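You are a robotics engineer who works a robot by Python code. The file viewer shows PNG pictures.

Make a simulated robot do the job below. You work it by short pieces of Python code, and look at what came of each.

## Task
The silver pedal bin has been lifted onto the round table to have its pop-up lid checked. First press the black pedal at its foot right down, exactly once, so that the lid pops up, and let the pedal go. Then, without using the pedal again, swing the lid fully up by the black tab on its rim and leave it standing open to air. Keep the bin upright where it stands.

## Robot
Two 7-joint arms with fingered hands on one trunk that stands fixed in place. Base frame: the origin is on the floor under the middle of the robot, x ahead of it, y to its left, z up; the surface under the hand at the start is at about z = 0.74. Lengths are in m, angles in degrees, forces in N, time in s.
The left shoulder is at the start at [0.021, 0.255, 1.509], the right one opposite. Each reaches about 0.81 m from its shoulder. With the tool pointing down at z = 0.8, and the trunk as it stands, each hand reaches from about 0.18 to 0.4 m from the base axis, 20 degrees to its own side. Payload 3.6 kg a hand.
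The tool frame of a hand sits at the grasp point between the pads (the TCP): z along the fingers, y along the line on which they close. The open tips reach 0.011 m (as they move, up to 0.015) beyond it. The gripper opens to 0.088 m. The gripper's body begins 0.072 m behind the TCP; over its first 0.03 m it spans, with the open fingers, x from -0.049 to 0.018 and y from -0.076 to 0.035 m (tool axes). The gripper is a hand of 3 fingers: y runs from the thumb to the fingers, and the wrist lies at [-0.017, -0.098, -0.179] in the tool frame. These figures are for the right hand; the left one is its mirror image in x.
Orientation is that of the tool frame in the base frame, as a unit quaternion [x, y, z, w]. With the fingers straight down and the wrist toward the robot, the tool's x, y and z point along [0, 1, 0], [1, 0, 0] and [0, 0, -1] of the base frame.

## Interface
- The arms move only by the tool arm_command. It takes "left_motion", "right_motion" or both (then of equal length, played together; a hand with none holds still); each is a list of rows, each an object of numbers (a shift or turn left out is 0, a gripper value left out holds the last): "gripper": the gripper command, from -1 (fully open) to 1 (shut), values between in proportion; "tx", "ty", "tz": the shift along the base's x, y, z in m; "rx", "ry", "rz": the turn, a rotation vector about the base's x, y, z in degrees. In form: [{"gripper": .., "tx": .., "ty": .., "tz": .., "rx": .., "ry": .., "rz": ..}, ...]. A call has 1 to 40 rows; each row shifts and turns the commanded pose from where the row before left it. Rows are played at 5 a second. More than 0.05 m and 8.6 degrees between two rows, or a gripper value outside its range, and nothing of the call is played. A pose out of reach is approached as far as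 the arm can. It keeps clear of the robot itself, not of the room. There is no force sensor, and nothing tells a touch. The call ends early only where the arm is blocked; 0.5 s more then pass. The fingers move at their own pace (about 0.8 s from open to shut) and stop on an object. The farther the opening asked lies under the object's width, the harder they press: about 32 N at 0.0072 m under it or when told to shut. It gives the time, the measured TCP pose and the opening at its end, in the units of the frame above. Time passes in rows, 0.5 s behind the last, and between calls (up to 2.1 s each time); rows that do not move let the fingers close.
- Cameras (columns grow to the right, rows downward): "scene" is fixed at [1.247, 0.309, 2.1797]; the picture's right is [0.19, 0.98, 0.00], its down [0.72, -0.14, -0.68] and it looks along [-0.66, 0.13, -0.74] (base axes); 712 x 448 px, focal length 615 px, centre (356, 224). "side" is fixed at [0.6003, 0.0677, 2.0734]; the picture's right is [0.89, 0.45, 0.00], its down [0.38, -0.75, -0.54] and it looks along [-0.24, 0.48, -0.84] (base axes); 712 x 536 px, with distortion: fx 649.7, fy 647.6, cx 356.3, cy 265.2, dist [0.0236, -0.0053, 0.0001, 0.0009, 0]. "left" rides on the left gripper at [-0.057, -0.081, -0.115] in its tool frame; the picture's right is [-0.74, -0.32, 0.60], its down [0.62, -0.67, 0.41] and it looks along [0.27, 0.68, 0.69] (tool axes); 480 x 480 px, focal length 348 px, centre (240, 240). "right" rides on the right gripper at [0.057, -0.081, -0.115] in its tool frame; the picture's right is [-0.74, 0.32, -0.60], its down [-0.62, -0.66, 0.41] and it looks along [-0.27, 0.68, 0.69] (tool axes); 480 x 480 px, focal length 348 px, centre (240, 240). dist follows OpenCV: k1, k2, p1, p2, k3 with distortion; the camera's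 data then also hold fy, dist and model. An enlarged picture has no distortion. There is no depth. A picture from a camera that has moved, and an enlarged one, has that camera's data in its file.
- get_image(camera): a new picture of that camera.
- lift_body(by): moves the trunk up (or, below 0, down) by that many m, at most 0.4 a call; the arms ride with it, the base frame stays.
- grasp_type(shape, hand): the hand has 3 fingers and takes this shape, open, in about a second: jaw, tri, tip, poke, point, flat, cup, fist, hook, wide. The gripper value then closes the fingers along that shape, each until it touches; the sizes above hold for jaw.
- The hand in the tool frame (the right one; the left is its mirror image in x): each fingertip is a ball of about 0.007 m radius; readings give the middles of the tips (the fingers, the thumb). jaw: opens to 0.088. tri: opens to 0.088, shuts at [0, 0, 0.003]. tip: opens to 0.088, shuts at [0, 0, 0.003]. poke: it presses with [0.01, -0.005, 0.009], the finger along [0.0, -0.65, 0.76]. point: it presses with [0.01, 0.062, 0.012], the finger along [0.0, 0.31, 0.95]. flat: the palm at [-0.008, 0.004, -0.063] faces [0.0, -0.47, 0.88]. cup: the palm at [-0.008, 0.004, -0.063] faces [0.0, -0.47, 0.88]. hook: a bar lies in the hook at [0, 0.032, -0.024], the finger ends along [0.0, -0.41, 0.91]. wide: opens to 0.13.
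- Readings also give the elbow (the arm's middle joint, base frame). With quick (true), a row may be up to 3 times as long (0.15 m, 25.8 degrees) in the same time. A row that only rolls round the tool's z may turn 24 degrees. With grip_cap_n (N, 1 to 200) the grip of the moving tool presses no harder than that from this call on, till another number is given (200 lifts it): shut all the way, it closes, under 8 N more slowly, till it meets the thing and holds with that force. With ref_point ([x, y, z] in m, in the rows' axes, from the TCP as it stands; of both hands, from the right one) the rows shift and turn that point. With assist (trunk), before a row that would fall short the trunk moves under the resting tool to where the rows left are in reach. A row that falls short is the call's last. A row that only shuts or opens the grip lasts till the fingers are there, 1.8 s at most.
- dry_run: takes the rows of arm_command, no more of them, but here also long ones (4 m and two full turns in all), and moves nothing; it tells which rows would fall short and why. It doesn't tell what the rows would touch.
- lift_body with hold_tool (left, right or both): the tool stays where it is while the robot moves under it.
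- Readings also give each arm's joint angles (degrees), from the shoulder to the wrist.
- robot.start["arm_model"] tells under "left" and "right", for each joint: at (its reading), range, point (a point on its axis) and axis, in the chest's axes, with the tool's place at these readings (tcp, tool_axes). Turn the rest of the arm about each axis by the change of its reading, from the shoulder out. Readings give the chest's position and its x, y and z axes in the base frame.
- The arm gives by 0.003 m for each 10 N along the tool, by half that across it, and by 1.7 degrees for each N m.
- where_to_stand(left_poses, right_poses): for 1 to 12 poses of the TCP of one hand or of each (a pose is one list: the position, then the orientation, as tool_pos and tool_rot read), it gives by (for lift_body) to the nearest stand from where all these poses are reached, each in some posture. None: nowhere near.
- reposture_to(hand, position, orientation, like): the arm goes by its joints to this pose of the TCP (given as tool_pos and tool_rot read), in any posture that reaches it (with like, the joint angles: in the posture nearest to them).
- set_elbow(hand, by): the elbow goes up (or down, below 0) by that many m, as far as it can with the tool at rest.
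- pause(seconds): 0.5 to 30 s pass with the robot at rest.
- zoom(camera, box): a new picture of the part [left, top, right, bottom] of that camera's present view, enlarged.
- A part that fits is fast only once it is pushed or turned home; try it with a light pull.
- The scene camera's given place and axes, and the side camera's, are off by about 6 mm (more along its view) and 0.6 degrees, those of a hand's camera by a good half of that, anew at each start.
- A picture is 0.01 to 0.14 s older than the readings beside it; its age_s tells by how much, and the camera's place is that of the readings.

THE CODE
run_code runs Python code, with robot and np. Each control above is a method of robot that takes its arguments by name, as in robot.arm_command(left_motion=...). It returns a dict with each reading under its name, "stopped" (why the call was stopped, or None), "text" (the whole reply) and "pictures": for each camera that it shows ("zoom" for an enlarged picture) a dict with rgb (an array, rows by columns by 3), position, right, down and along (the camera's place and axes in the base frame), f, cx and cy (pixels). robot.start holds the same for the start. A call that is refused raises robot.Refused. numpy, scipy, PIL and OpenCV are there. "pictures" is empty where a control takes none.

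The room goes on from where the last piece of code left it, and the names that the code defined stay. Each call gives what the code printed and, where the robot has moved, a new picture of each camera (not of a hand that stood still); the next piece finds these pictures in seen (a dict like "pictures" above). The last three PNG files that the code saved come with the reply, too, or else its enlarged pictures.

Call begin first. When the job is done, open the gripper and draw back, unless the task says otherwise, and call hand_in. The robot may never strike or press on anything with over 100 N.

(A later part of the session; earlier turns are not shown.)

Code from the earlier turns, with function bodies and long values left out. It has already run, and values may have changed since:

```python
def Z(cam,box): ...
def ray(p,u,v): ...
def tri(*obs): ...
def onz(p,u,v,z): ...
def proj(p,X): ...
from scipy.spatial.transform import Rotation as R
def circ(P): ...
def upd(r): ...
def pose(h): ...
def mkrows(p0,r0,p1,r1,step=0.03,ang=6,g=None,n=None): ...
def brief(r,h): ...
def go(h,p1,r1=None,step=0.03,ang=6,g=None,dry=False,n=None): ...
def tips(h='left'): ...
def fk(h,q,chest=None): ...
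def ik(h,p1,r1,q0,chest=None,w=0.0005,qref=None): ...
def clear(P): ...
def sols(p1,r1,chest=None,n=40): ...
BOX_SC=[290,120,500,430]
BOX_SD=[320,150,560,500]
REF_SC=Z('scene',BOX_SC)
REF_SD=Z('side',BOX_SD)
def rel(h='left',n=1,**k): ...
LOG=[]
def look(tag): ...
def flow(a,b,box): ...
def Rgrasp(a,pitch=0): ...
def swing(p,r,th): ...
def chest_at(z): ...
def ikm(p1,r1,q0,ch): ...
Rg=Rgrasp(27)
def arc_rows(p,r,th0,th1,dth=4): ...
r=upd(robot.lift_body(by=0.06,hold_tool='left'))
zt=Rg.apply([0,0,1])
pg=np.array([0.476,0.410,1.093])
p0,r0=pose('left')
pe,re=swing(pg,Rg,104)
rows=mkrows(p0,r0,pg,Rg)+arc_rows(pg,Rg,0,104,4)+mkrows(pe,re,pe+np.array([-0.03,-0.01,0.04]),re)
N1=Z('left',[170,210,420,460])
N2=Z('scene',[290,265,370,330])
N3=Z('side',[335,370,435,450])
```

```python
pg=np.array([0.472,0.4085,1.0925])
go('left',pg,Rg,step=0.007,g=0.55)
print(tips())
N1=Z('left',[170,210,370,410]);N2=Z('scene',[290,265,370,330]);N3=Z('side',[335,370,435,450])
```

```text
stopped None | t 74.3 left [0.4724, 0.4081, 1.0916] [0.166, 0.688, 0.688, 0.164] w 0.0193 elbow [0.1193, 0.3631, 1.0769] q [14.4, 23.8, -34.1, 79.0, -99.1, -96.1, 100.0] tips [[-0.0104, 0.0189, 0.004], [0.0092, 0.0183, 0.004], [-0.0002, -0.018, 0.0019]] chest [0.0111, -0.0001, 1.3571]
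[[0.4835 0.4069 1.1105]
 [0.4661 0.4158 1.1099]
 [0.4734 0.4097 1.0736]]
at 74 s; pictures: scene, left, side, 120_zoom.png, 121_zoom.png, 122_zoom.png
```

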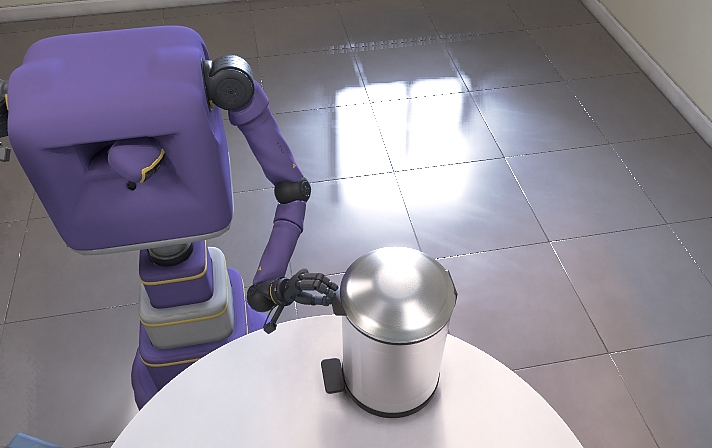

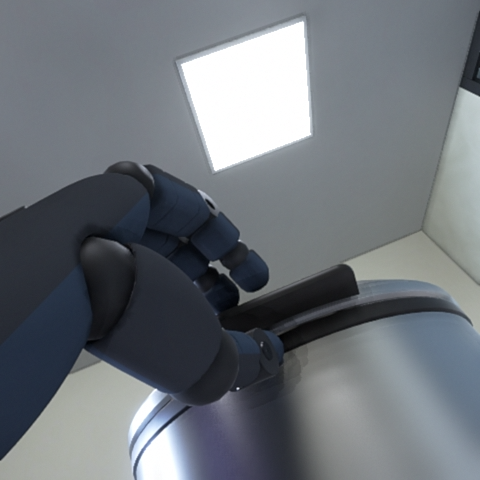

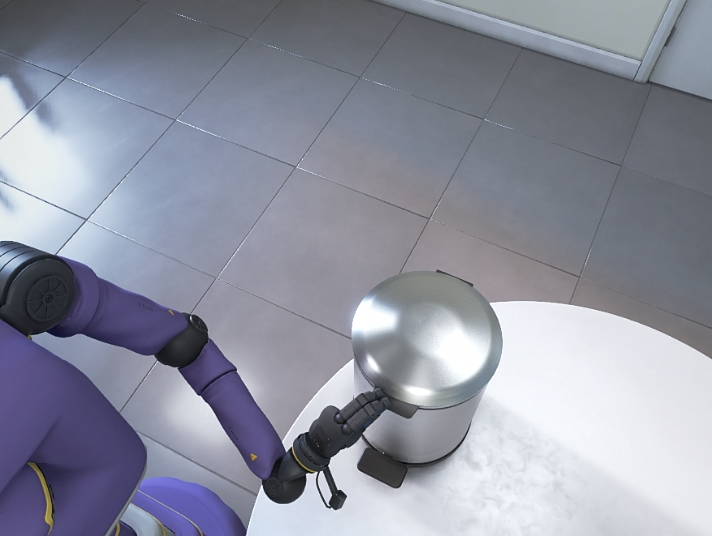

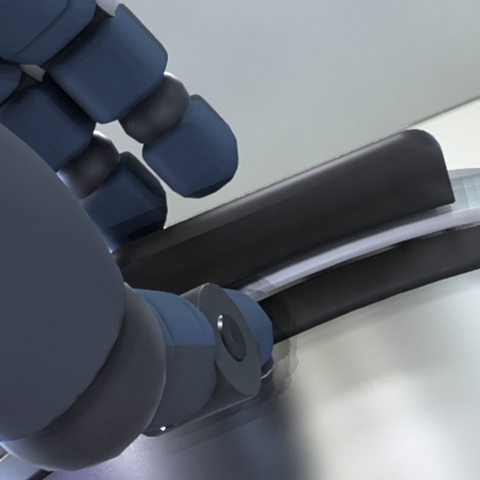

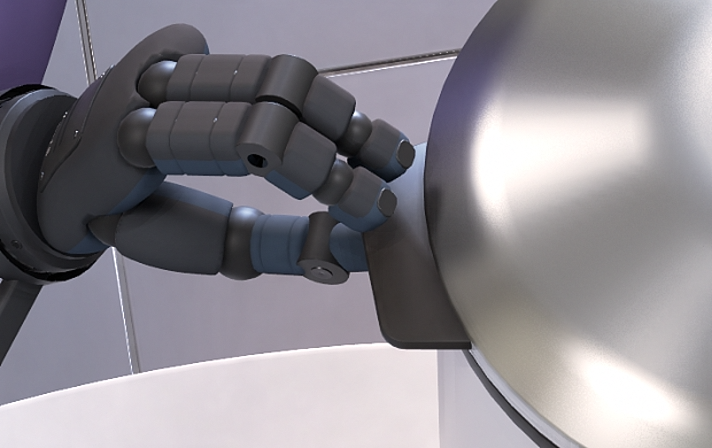

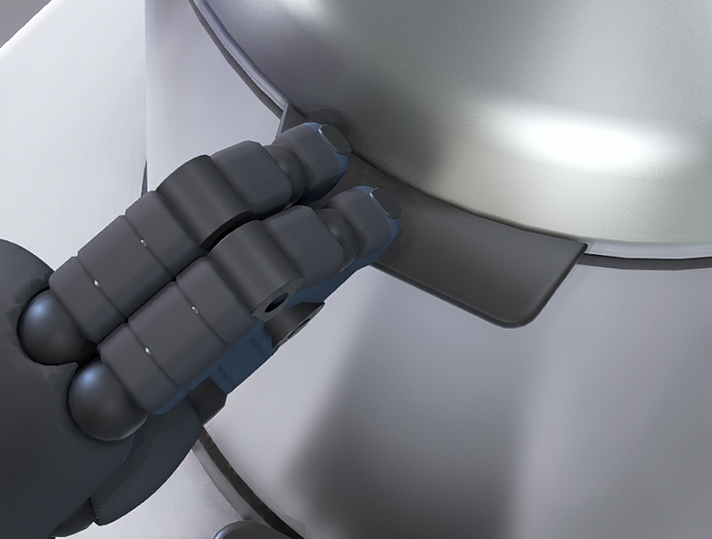

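```python
rel(ty=0.002,tz=0.0005,n=1)
r=upd(robot.arm_command(left_motion=[{'gripper':1}],grip_cap_n=7));brief(r,'left')
r=upd(robot.pause(seconds=1.0));brief(r,'left')
print(tips())
N1=Z('left',[170,210,370,410]);N2=Z('scene',[290,265,370,330]);N3=Z('side',[335,370,435,450])
```

```text
stopped None | t 74.7 left [0.4724, 0.4094, 1.0909] [0.167, 0.688, 0.687, 0.165] w 0.0193 elbow [0.1214, 0.3624, 1.0807] q [14.4, 23.9, -34.1, 79.1, -99.0, -96.0, 99.9] tips [[-0.0104, 0.0189, 0.004], [0.0092, 0.0183, 0.004], [-0.0002, -0.018, 0.0019]] chest [0.011, -0.0002, 1.3571]
stopped None | t 76.2 left [0.4719, 0.4097, 1.0914] [0.166, 0.688, 0.687, 0.164] w 0.0025 elbow [0.1172, 0.3641, 1.0781] q [14.3, 24.0, -34.0, 79.3, -98.9, -95.9, 99.9] tips [[-0.0107, 0.0091, 0.0033], [0.0102, 0.01, 0.0042], [-0.0007, -0.0082, 0.0018]] chest [0.011, -0.0002, 1.3571]
stopped None | t 77.2 left [0.4721, 0.41, 1.0916] [0.167, 0.688, 0.687, 0.165] w 0.003 elbow [0.1172, 0.3641, 1.0781] q [14.3, 24.0, -34.0, 79.3, -98.9, -95.9, 100.0] tips [[-0.0103, 0.0083, 0.0031], [0.0103, 0.0089, 0.0023], [0.0002, -0.0068, 0.0021]] chest [0.011, -0.0001, 1.3571]
[[0.4827 0.4081 1.0999]
 [0.464  0.4168 1.1005]
 [0.4729 0.412  1.0848]]
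at 77 s; pictures: scene, left, side, 127_zoom.png, 128_zoom.png, 129_zoom.png
```

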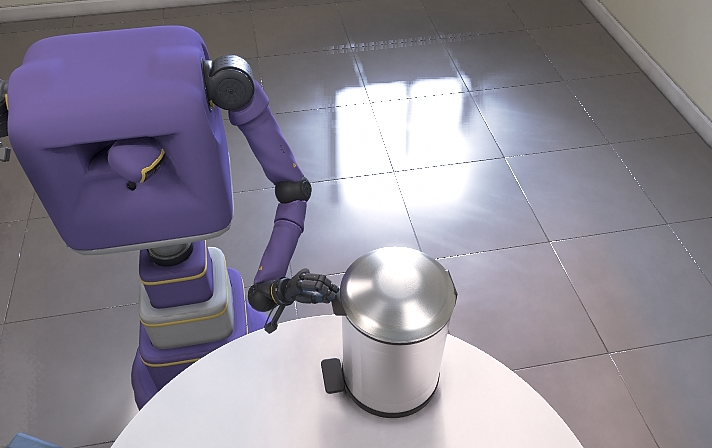

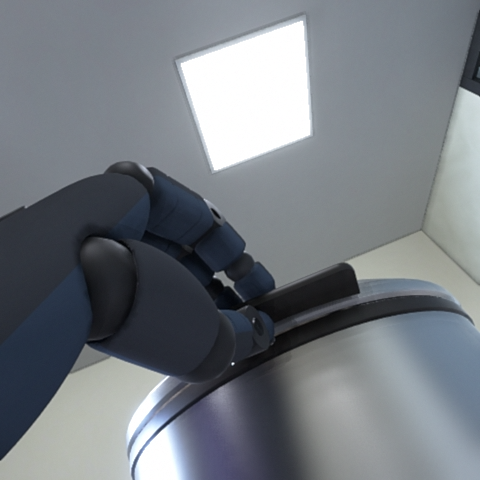

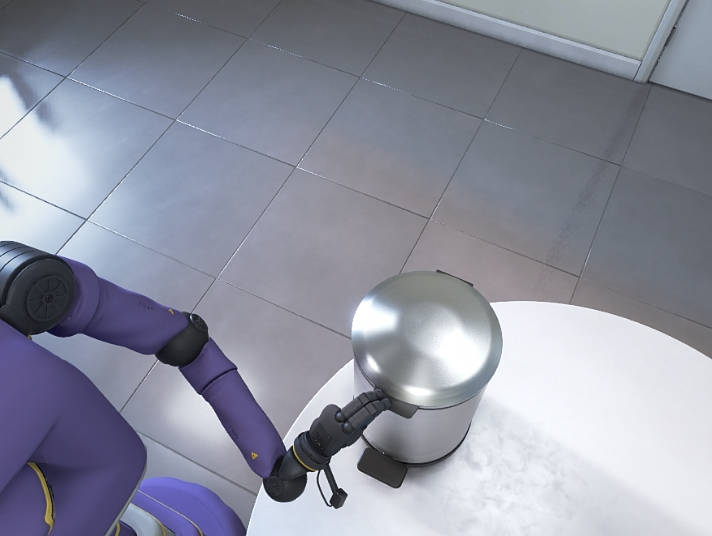

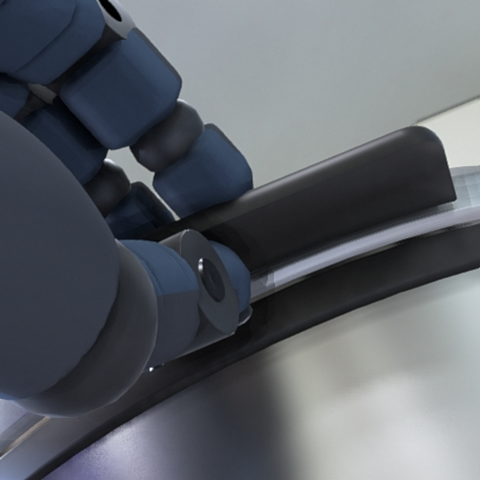

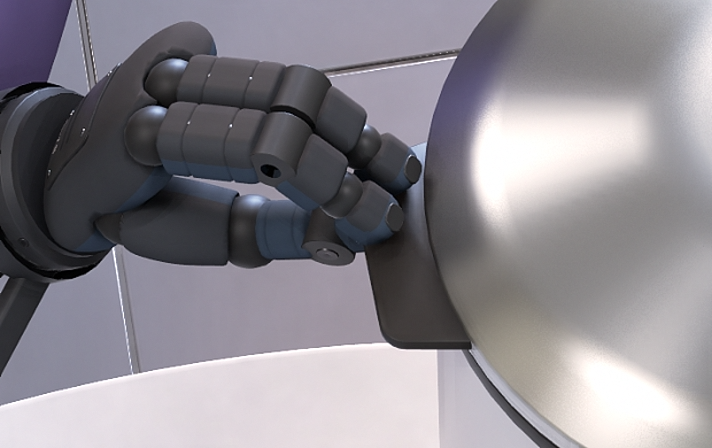

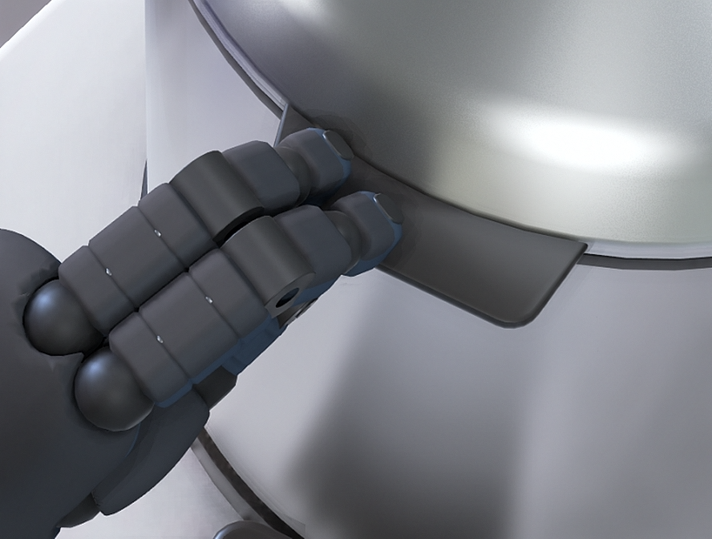

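```python
PG,RG=pose('left');TH=0
REFL=N1
def swing_to(th,dth=2.5):
    global TH
    r=upd(robot.arm_command(left_motion=arc_rows(PG,RG,TH,th,dth)));brief(r,'left');TH=th
    p,rr=pose('left');pe,re=swing(PG,RG,th)
    d=R.from_euler('x',th,degrees=True).apply(p-pe)
    print('th',th,'dev (x, inward, opening)',d.round(4),'rot dev',(rr*re.inv()).as_rotvec(degrees=True).round(1))
    a=Z('left',[170,210,370,410]);b=Z('scene',BOX_SC);c=Z('side',BOX_SD)
    print('base shift px',flow(REF_SC,b,(300,380,440,445)),flow(REF_SD,c,(300,420,420,500)),'tab in hand',flow(REFL,a,(340,90,480,230)))
    LOG.append((th,pose('left'),tips(),a,b,c))
swing_to(20)
```

```text
stopped None | t 79.3 left [0.4718, 0.4259, 1.1792] [0.139, 0.795, 0.558, 0.193] w 0.0029 elbow [0.1166, 0.3743, 1.0823] q [13.8, 24.9, -23.3, 106.6, -80.9, -90.1, 81.6] tips [[-0.0103, 0.0083, 0.0031], [0.0103, 0.0089, 0.0023], [0.0004, -0.0085, 0.0026]] chest [0.0112, 0.0002, 1.3571]
th 20 dev (x, inward, opening) [-0.0003  0.0005  0.0006] rot dev [ 0.2  0.  -0.4]
base shift px [0.06 0.01] [-0.04  0.01] tab in hand [1.6  3.69]
at 79 s; pictures: scene, left, side, 132_zoom.png, 133_zoom.png, 134_zoom.png
```

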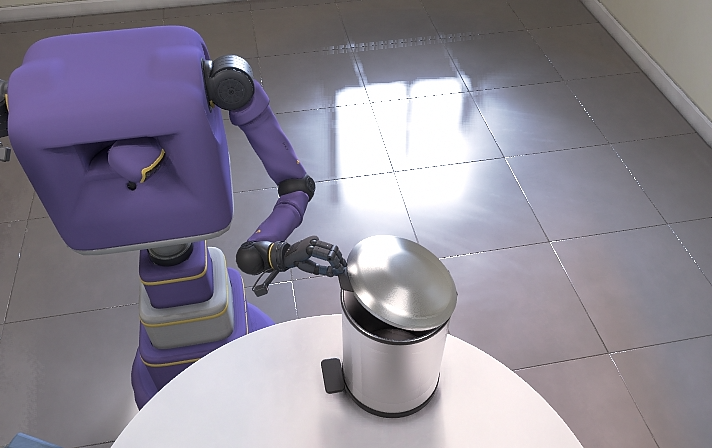

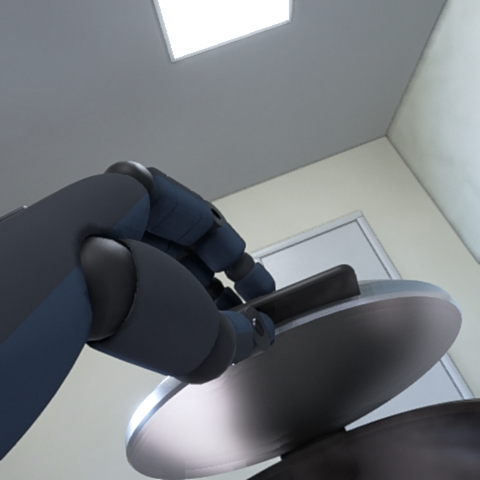

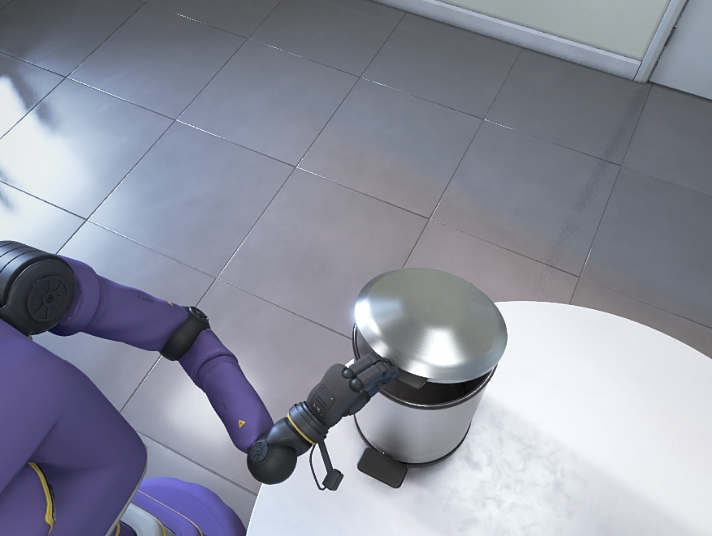

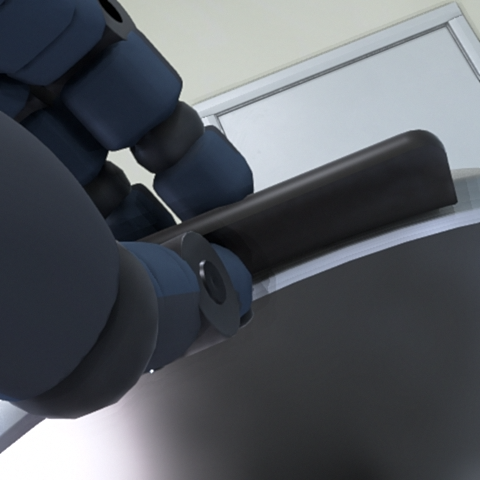

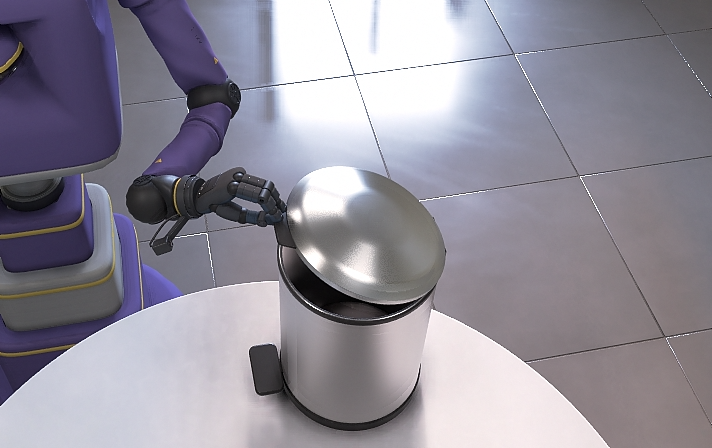

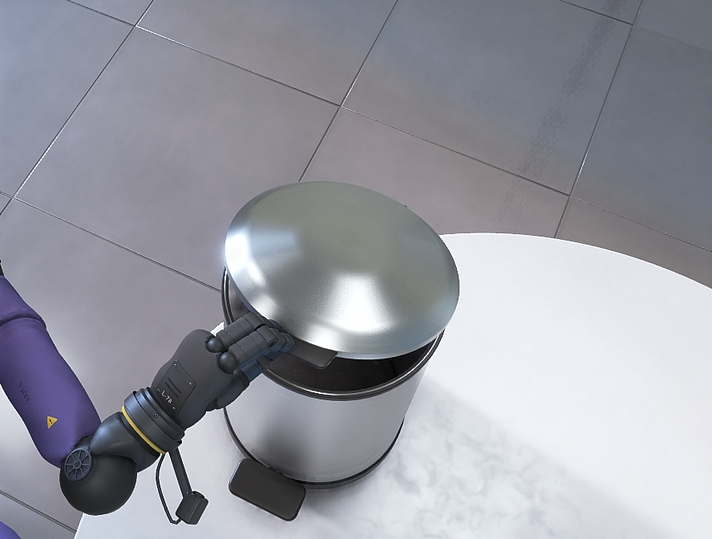

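```python
swing_to(50)
```

```text
stopped None | t 82.0 left [0.472, 0.5, 1.2881] [0.084, 0.912, 0.335, 0.22] w 0.0029 elbow [0.1927, 0.3803, 1.1215] q [29.8, 23.9, -0.9, 120.1, -46.2, -96.8, 56.8] tips [[-0.0103, 0.0083, 0.0031], [0.0103, 0.0089, 0.0023], [0.0004, -0.0085, 0.0026]] chest [0.0114, 0.0006, 1.3583]
th 50 dev (x, inward, opening) [-0.0001 -0.0013  0.0001] rot dev [ 0.5  0.  -0.2]
base shift px [0.01 0.03] [-0.07  0.03] tab in hand [-0.5   2.74]
at 82 s; pictures: scene, left, side, 137_zoom.png, 138_zoom.png, 139_zoom.png
```

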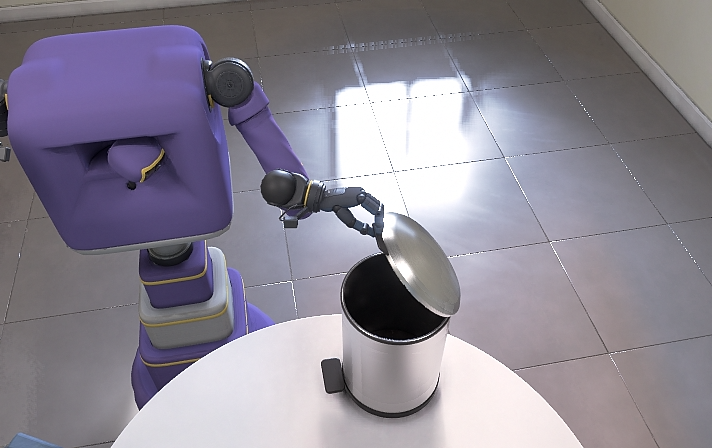

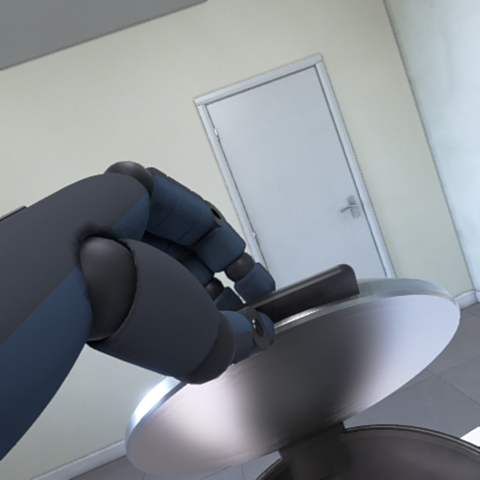

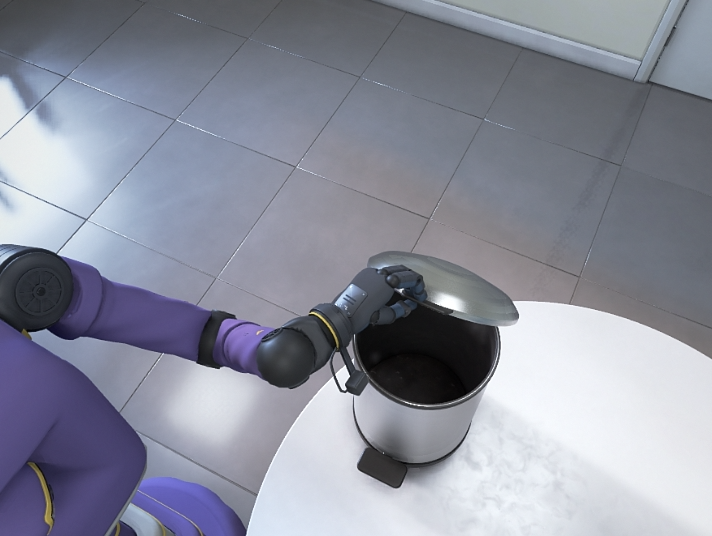

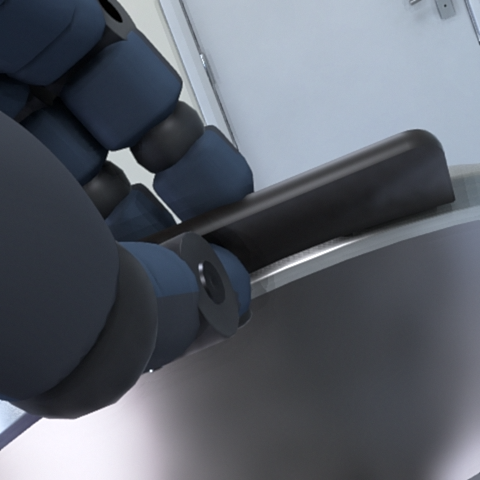

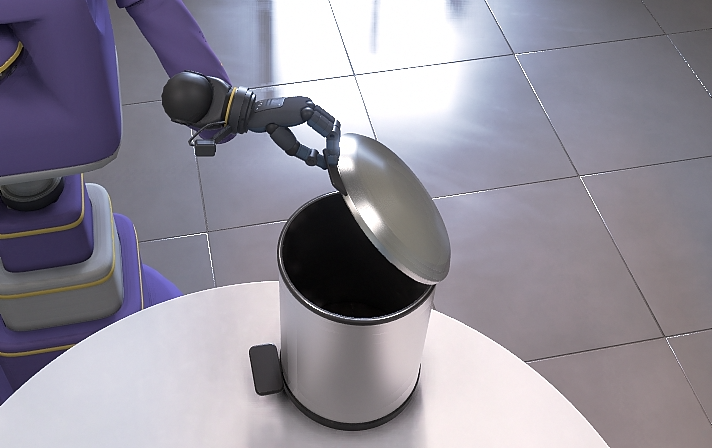

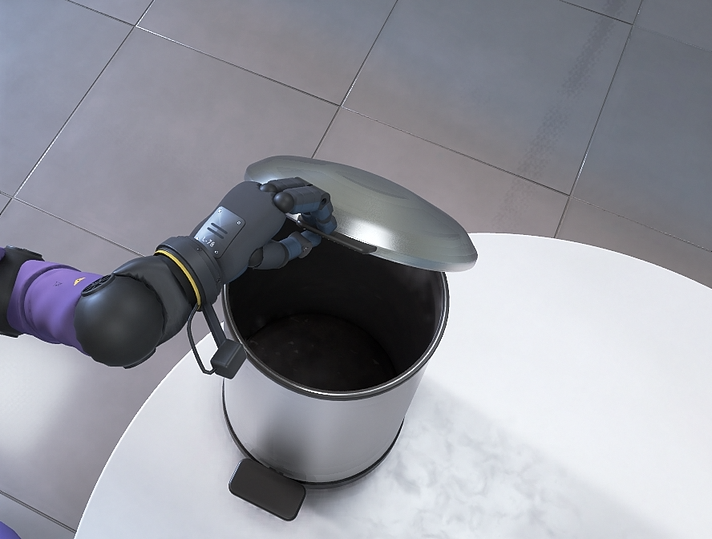

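```python
RIM_SC=LOG[-1][4];RIM_SD=LOG[-1][5]
swing_to(80)
def rim(): print('rim shift px',flow(RIM_SC,LOG[-1][4],(265,250,400,335)),flow(RIM_SD,LOG[-1][5],(270,345,440,420)))
rim()
```

```text
stopped None | t 84.8 left [0.4732, 0.6195, 1.3465] [0.022, 0.968, 0.088, 0.236] w 0.003 elbow [0.2609, 0.415, 1.2222] q [55.3, 29.5, 20.3, 98.5, -23.0, -105.6, 44.4] tips [[-0.0103, 0.0083, 0.0031], [0.0103, 0.0089, 0.0023], [-0.0011, -0.0077, 0.002]] chest [0.0114, 0.0003, 1.3578]
th 80 dev (x, inward, opening) [ 0.0011 -0.0035 -0.0002] rot dev [ 0.4 -0.3  0.1]
base shift px [-0.01 -0.  ] [-0.04  0.03] tab in hand [2.17 0.57]
rim shift px [ 0.48 -0.06] [-0.    0.54]
at 85 s; pictures: scene, left, side, 142_zoom.png, 143_zoom.png, 144_zoom.png
```

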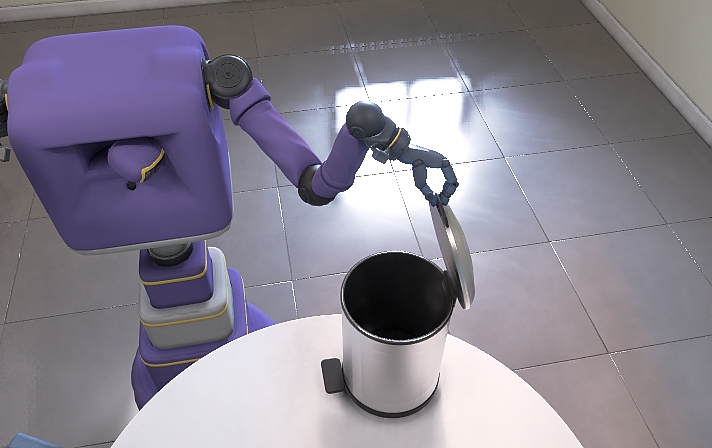

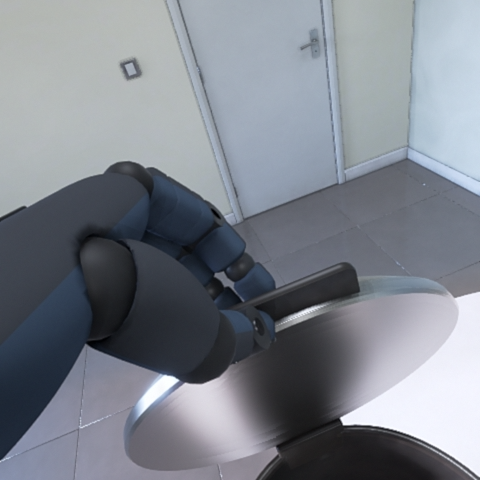

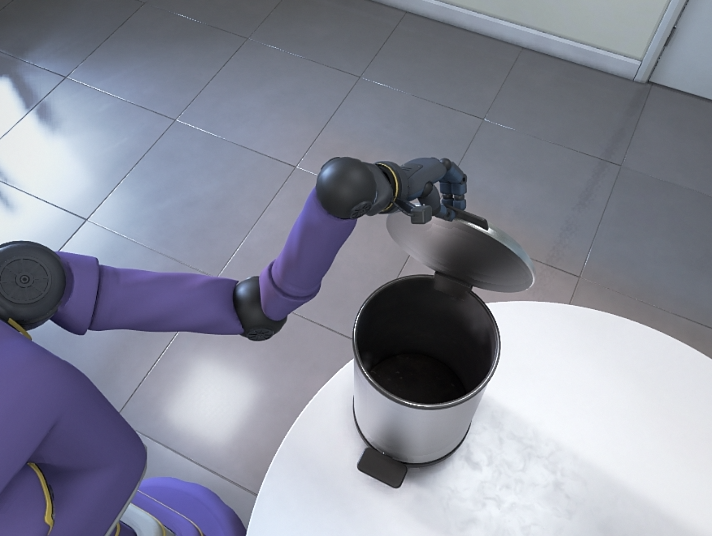

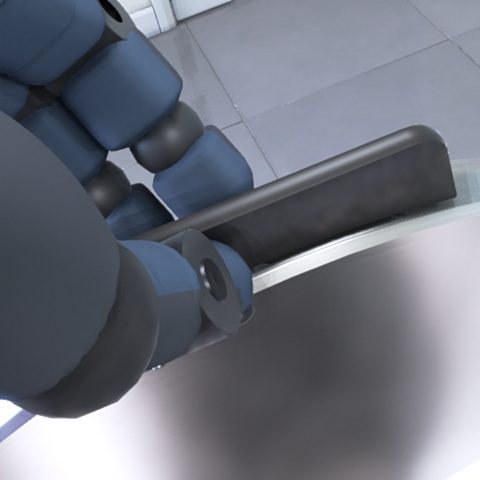

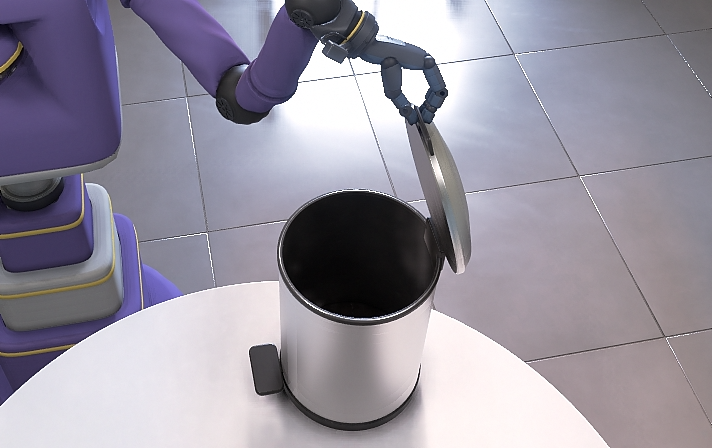

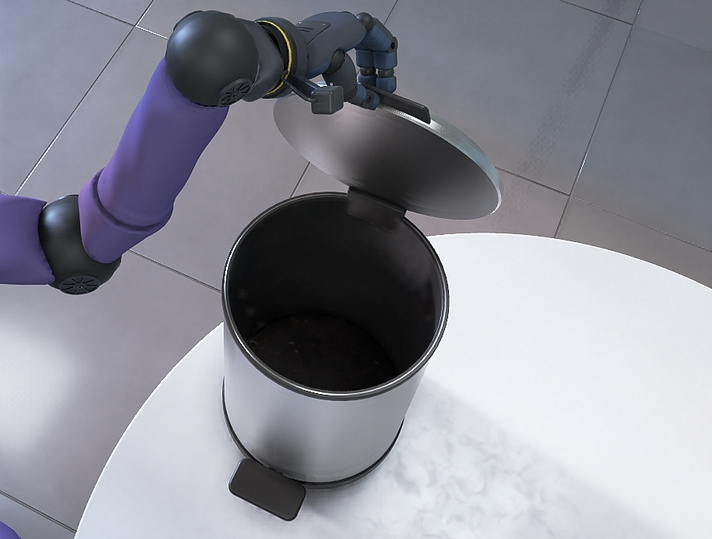

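```python
pc,rc=swing(PG,RG,TH)
out=R.from_euler('x',-TH,degrees=True).apply([0,-1,0])
d=0.003*out
rel(ty=float(d[1]),tz=float(d[2]),n=1)
HINGE=np.array([0.485,0.669,1.091])
PG,RG=swing(pc+d,rc,-TH)
RIM_SC=LOG[-1][4];RIM_SD=LOG[-1][5]
swing_to(88,2);rim()
```

```text
stopped None | t 85.4 left [0.472, 0.62, 1.3477] [0.021, 0.968, 0.086, 0.235] w 0.003 elbow [0.2605, 0.4179, 1.2251] q [55.6, 29.5, 20.1, 98.3, -23.1, -105.8, 44.4] tips [[-0.0103, 0.0083, 0.0031], [0.0103, 0.0089, 0.0023], [-0.0011, -0.0077, 0.002]] chest [0.0115, 0.0008, 1.3578]
stopped None | t 86.6 left [0.4712, 0.6564, 1.3522] [0.008, 0.971, 0.019, 0.236] w 0.003 elbow [0.2667, 0.433, 1.2596] q [62.7, 32.7, 23.6, 87.1, -20.0, -105.7, 42.8] tips [[-0.0103, 0.0083, 0.0031], [0.0103, 0.0089, 0.0023], [-0.0011, -0.0077, 0.002]] chest [0.0118, 0.001, 1.3578]
th 88 dev (x, inward, opening) [-0.0009 -0.0018  0.0007] rot dev [ 0.4 -0.2 -0.2]
base shift px [ 0.03 -0.01] [-0.06  0.03] tab in hand [ 2.12 -0.11]
rim shift px [ 0.5  -0.02] [0.05 0.48]
at 87 s; pictures: scene, left, side, 148_zoom.png, 149_zoom.png, 150_zoom.png
```

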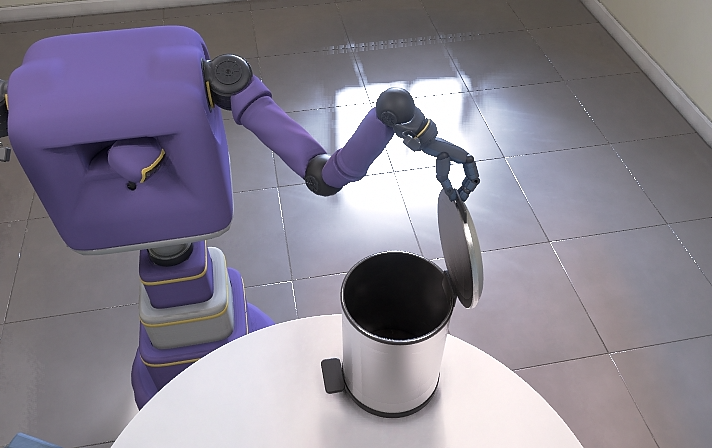

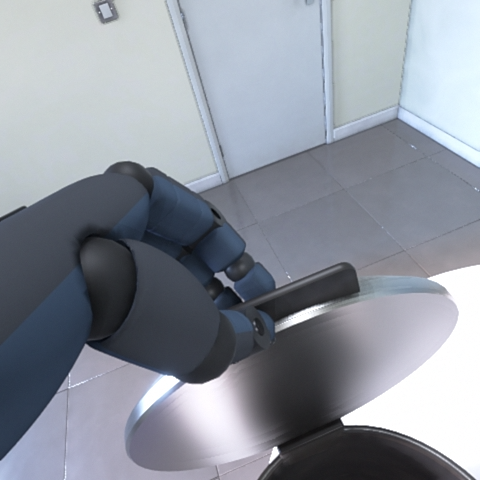

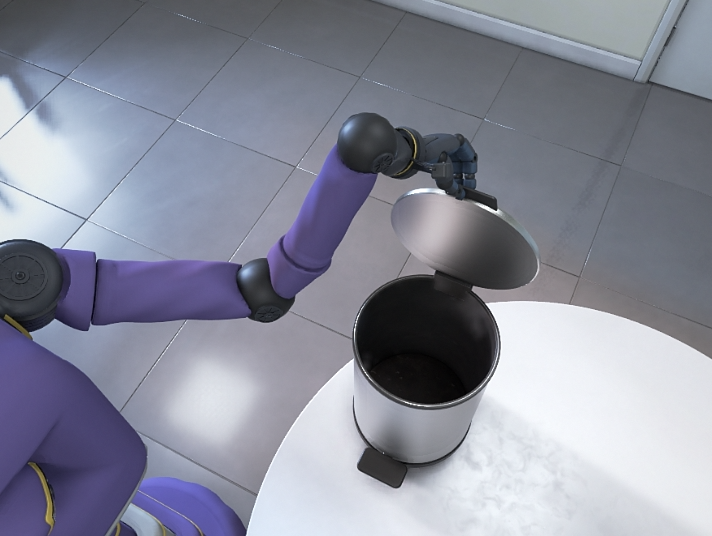

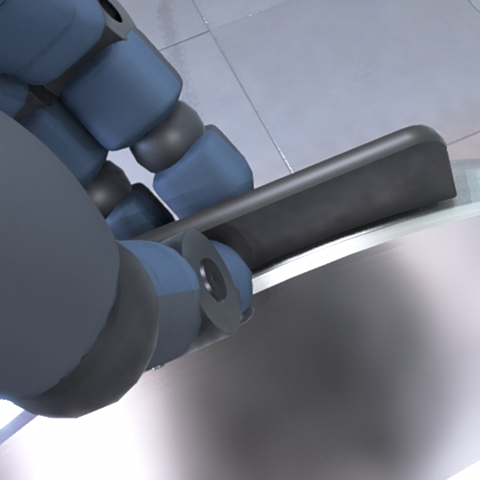

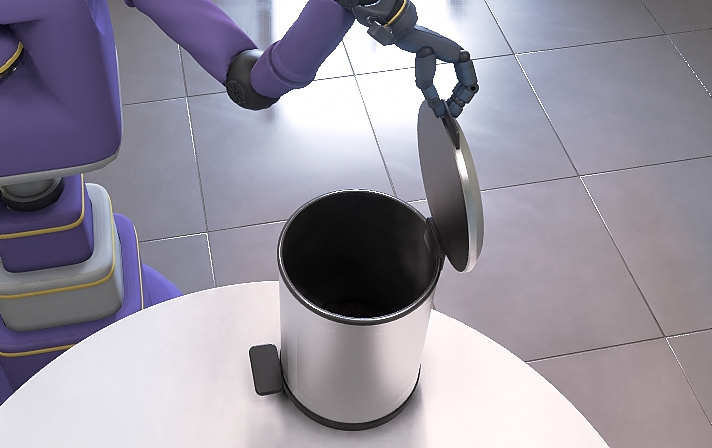

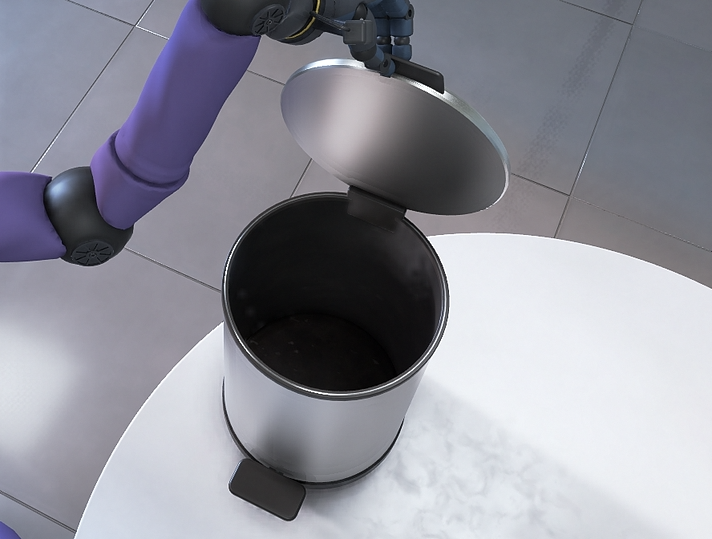

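```python
RIM_SC=LOG[-1][4];RIM_SD=LOG[-1][5]
def rimshift():
    return flow(RIM_SC,LOG[-1][4],(265,250,393,330))-flow(RIM_SC,RIM_SC,(265,250,393,330)),flow(RIM_SD,LOG[-1][5],(270,345,430,425))-flow(RIM_SD,RIM_SD,(270,345,430,425))
for th in (89.5,91,92.5,94):
    swing_to(th,0.75);a,b=rimshift();print('rim',a,b)
    if max(np.abs(a).max(),np.abs(b).max())>0.35: print('STOP');break
```

```text
stopped None | t 87.4 left [0.4716, 0.6642, 1.3519] [0.003, 0.972, 0.006, 0.237] w 0.003 elbow [0.2664, 0.4359, 1.2663] q [64.1, 33.3, 24.2, 84.6, -19.6, -105.5, 42.8] tips [[-0.0103, 0.0083, 0.0031], [0.0103, 0.0089, 0.0023], [-0.0011, -0.0077, 0.002]] chest [0.0116, 0.0008, 1.3578]
th 89.5 dev (x, inward, opening) [-0.0005 -0.0013  0.0016] rot dev [ 0.3 -0.3  0. ]
base shift px [-0.01 -0.02] [-0.02 -0.  ] tab in hand [ 2.59 -0.95]
rim [0.02 0.02] [-0.01 -0.01]
stopped None | t 88.1 left [0.4733, 0.6702, 1.3523] [0.001, 0.972, -0.005, 0.236] w 0.003 elbow [0.2687, 0.4377, 1.273] q [65.4, 34.1, 24.4, 82.2, -19.3, -105.3, 42.6] tips [[-0.0103, 0.0083, 0.0031], [0.0103, 0.0089, 0.0023], [-0.0011, -0.0077, 0.002]] chest [0.0116, 0.001, 1.3578]
th 91 dev (x, inward, opening) [ 0.0012 -0.0016  0.0008] rot dev [ 0.5 -0.1 -0.1]
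base shift px [-0.01  0.01] [0.08 0.03] tab in hand [ 2.68 -0.96]
rim [0.01 0.03] [-0.03 -0.01]
stopped None | t 89.0 left [0.4718, 0.6772, 1.3528] [-0.003, 0.972, -0.02, 0.234] w 0.003 elbow [0.2689, 0.4436, 1.2792] q [67.2, 34.9, 24.8, 79.1, -18.9, -105.0, 42.5] tips [[-0.0103, 0.0083, 0.0031], [0.0103, 0.0089, 0.0023], [-0.0011, -0.0077, 0.002]] chest [0.0114, 0.0009, 1.3578]
th 92.5 dev (x, inward, opening) [-0.0003 -0.0022  0.0009] rot dev [ 0.2  0.1 -0. ]
base shift px [0.01 0.01] [0.02 0.1 ] tab in hand [ 2.75 -1.1 ]
rim [0.01 0.03] [-0.01 -0.03]
stopped None | t 89.7 left [0.472, 0.684, 1.3513] [-0.005, 0.971, -0.032, 0.237] w 0.003 elbow [0.2667, 0.4468, 1.2882] q [68.4, 35.5, 25.3, 76.8, -18.4, -104.6, 42.5] tips [[-0.0103, 0.0083, 0.0031], [0.0103, 0.0089, 0.0023], [-0.0011, -0.0077, 0.002]] chest [0.0114, 0.0011, 1.3578]
th 94 dev (x, inward, opening) [-0.0001 -0.001   0.001 ] rot dev [ 0.3 -0.3 -0.1]
base shift px [ 0.01 -0.01] [-0.02  0.04] tab in hand [ 1.48 -0.96]
rim [0.01 0.04] [ 0.   -0.01]
at 90 s; pictures: scene, left, side, 165_zoom.png, 166_zoom.png, 167_zoom.png
```

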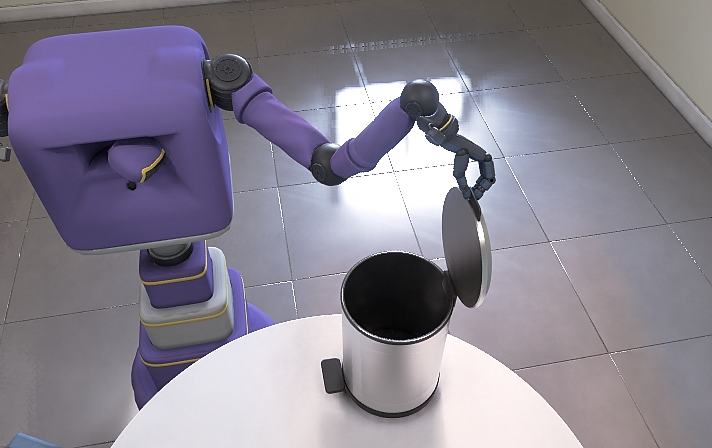

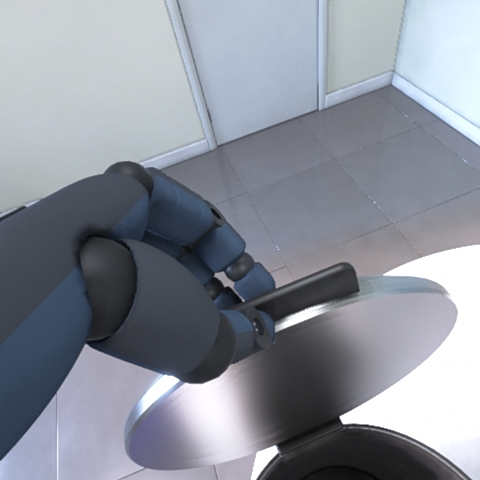

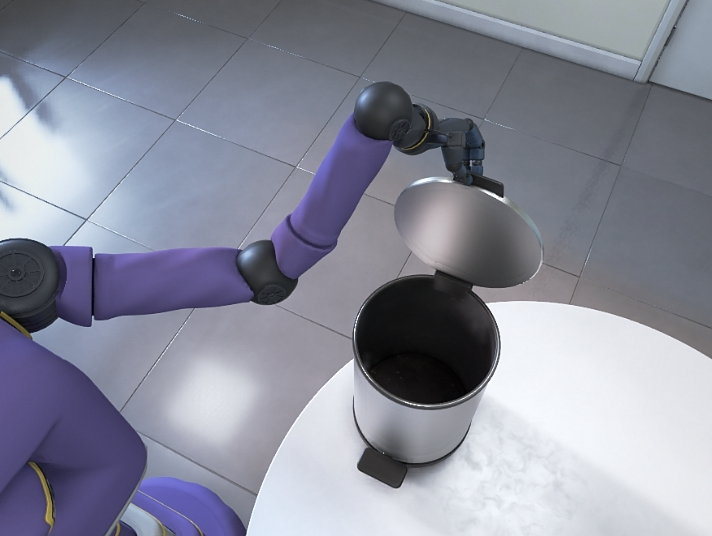

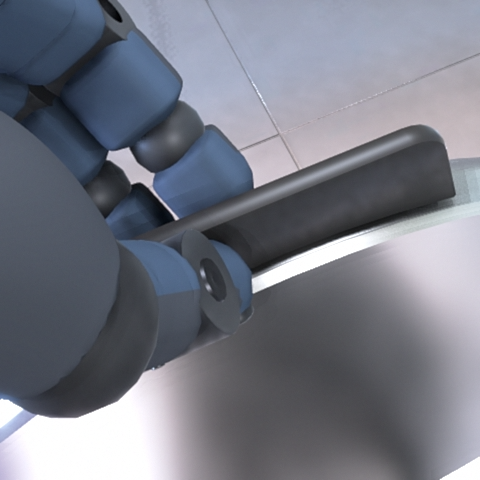

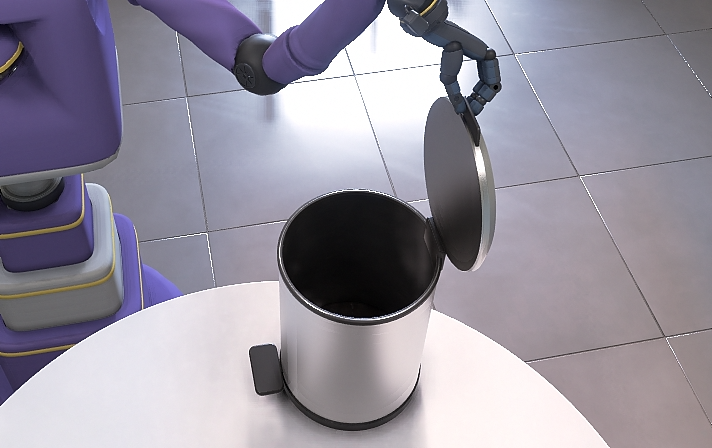

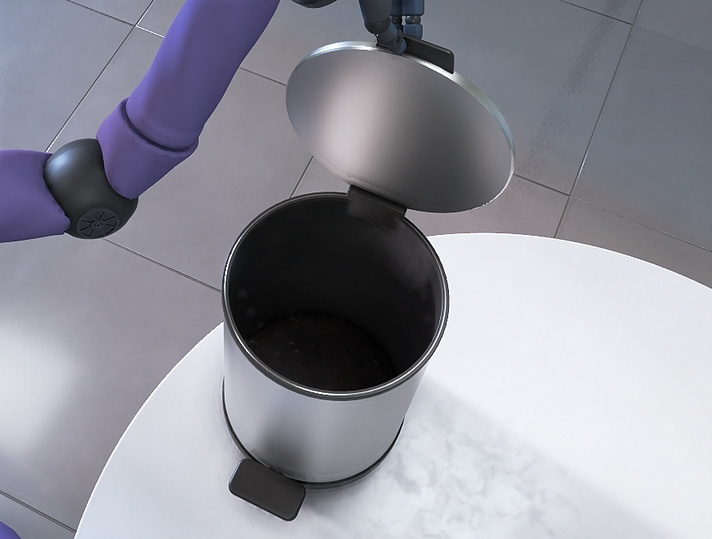

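```python
for th in (95.5,97,98.5,100,101.5,103):
    swing_to(th,0.75);a,b=rimshift();print('rim',a,b)
    t=flow(LOG[-2][3],LOG[-1][3],(340,90,480,230))
    if max(np.abs(a).max(),np.abs(b).max())>0.3 or np.abs(t).max()>4: print('STOP',t);break
```

```text
stopped None | t 90.5 left [0.4728, 0.6907, 1.3525] [-0.01, 0.971, -0.043, 0.235] w 0.003 elbow [0.2652, 0.4495, 1.294] q [70.0, 36.4, 25.4, 73.8, -18.3, -104.1, 42.6] tips [[-0.0103, 0.0083, 0.0031], [0.0103, 0.0089, 0.0023], [-0.0011, -0.0077, 0.002]] chest [0.0126, 0.0005, 1.3573]
th 95.5 dev (x, inward, opening) [ 0.0007 -0.0027  0.0007] rot dev [ 0.5 -0.   0.1]
base shift px [0.03 0.01] [-0.    0.04] tab in hand [2.05 0.68]
rim [0.05 0.04] [-0.03 -0.01]
stopped None | t 91.1 left [0.4729, 0.6969, 1.3512] [-0.012, 0.97, -0.06, 0.237] w 0.0029 elbow [0.2631, 0.4514, 1.3018] q [71.7, 37.2, 25.8, 70.7, -17.9, -103.7, 42.6] tips [[-0.0103, 0.0083, 0.0031], [0.0103, 0.0089, 0.0023], [-0.0011, -0.0077, 0.002]] chest [0.0126, 0.0002, 1.3574]
th 97 dev (x, inward, opening) [ 0.0008 -0.002   0.0001] rot dev [ 0.  -0.3 -0.1]
base shift px [ 0.02 -0.02] [-0.01  0.05] tab in hand [ 3.07 -1.49]
rim [0.01 0.02] [-0.03 -0.01]
stopped None | t 91.8 left [0.4722, 0.7006, 1.3508] [-0.015, 0.97, -0.071, 0.233] w 0.003 elbow [0.2634, 0.455, 1.3084] q [73.4, 37.9, 25.7, 67.6, -17.9, -103.2, 42.8] tips [[-0.0099, 0.008, 0.003], [0.0101, 0.0083, 0.003], [0.0005, -0.009, 0.002]] chest [0.0115, -0.0005, 1.3576]
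th 98.5 dev (x, inward, opening) [ 0.0001 -0.0019 -0.003 ] rot dev [ 0.2  0.1 -0.1]
base shift px [ 0.05 -0.16] [-0.2  -0.09] tab in hand [4.94 3.8 ]
rim [ 0.46 -0.33] [-0.67 -1.04]
STOP [1.21 4.81]
at 92 s; pictures: scene, left, side, 178_zoom.png, 179_zoom.png, 180_zoom.png
```

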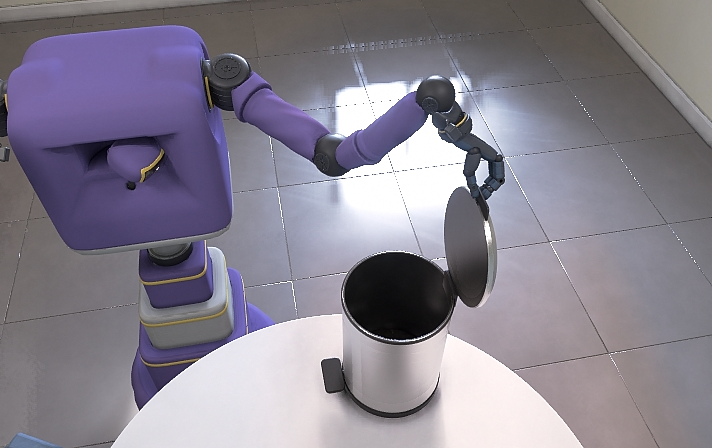

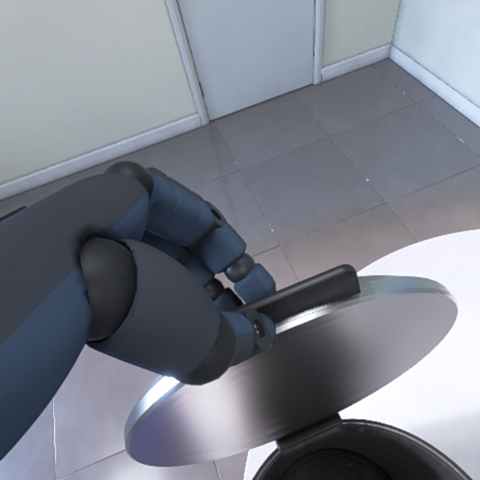

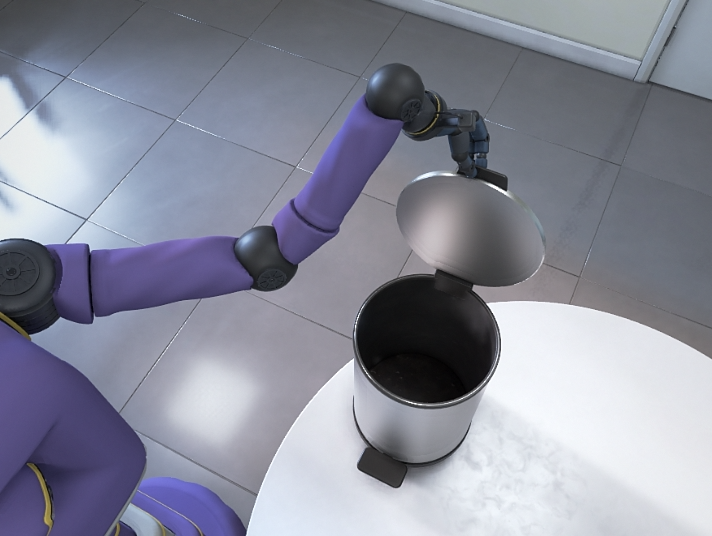

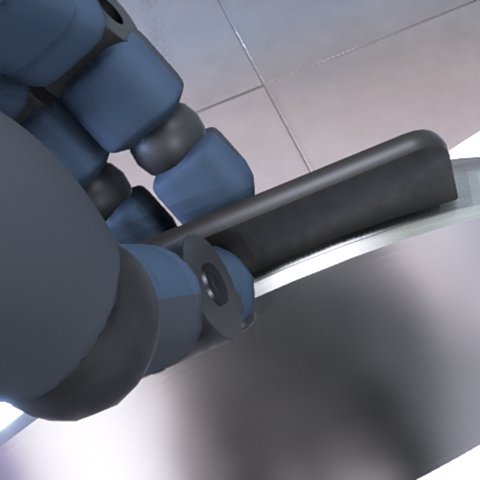

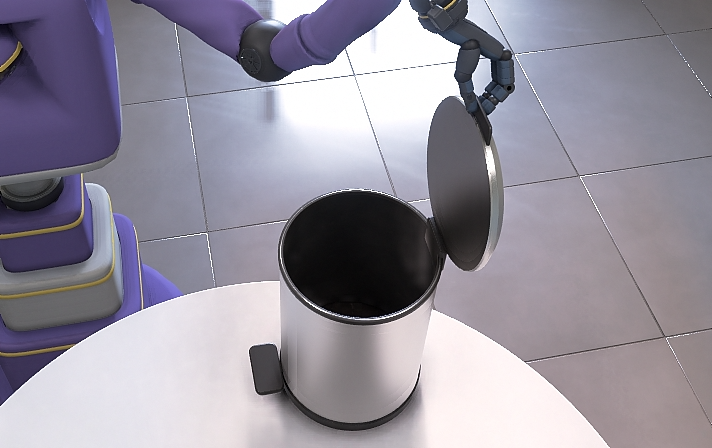

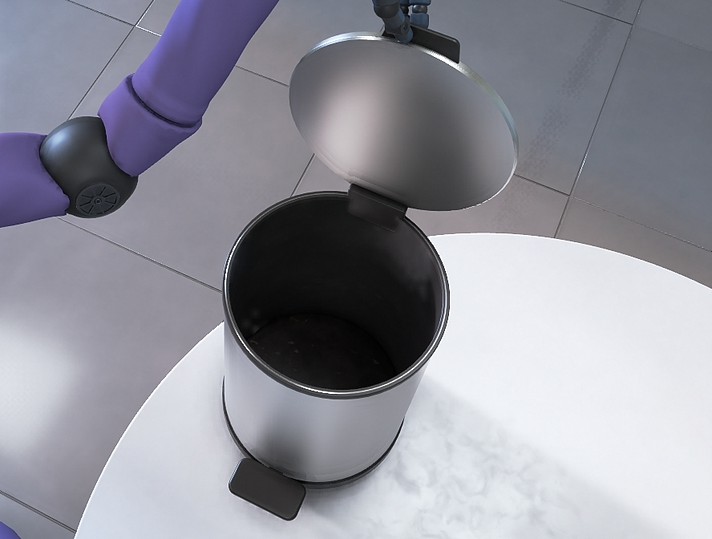

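```python
swing_to(97.3,0.4);print('rim',rimshift())
r=upd(robot.arm_command(left_motion=[{'gripper':0.85},{'gripper':0.7},{'gripper':0.55},{'gripper':0.4},{'gripper':0.4}]));brief(r,'left')
a=Z('left',[170,210,370,410]);b=Z('scene',BOX_SC);c=Z('side',BOX_SD);LOG.append(('open',pose('left'),tips(),a,b,c))
print('rim',rimshift(),'lid',flow(LOG[-2][5],c,(440,100,536,228)))
```

```text
stopped None | t 92.9 left [0.4731, 0.6981, 1.3514] [-0.012, 0.97, -0.062, 0.235] w 0.002 elbow [0.2657, 0.4548, 1.3049] q [72.3, 37.4, 25.7, 69.8, -17.8, -103.5, 42.5] tips [[-0.0098, 0.0094, 0.0029], [0.0101, 0.009, 0.0028], [-0.0006, -0.0085, 0.0021]] chest [0.0126, 0.0003, 1.3587]
th 97.3 dev (x, inward, opening) [ 0.001  -0.0023 -0.0001] rot dev [ 0.1 -0.1 -0.1]
base shift px [-0.03 -0.7 ] [-0.37 -0.66] tab in hand [2.83 4.05]
rim (array([ 0.45, -0.48]), array([-1.17, -1.06]))
stopped None | t 95.7 left [0.4714, 0.6982, 1.3499] [-0.012, 0.97, -0.061, 0.234] w 0.0245 elbow [0.2648, 0.4572, 1.3049] q [71.8, 37.3, 25.9, 70.4, -17.8, -103.7, 42.4] tips [[-0.0103, 0.0207, 0.0035], [0.0089, 0.0207, 0.0042], [0.0014, -0.0204, 0.0031]] chest [0.0118, 0.0011, 1.3574]
rim (array([ 0.47, -0.47]), array([-1.21, -1.06])) lid [ 0.04 -0.02]
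at 96 s; pictures: scene, left, side, 187_zoom.png, 188_zoom.png, 189_zoom.png
```

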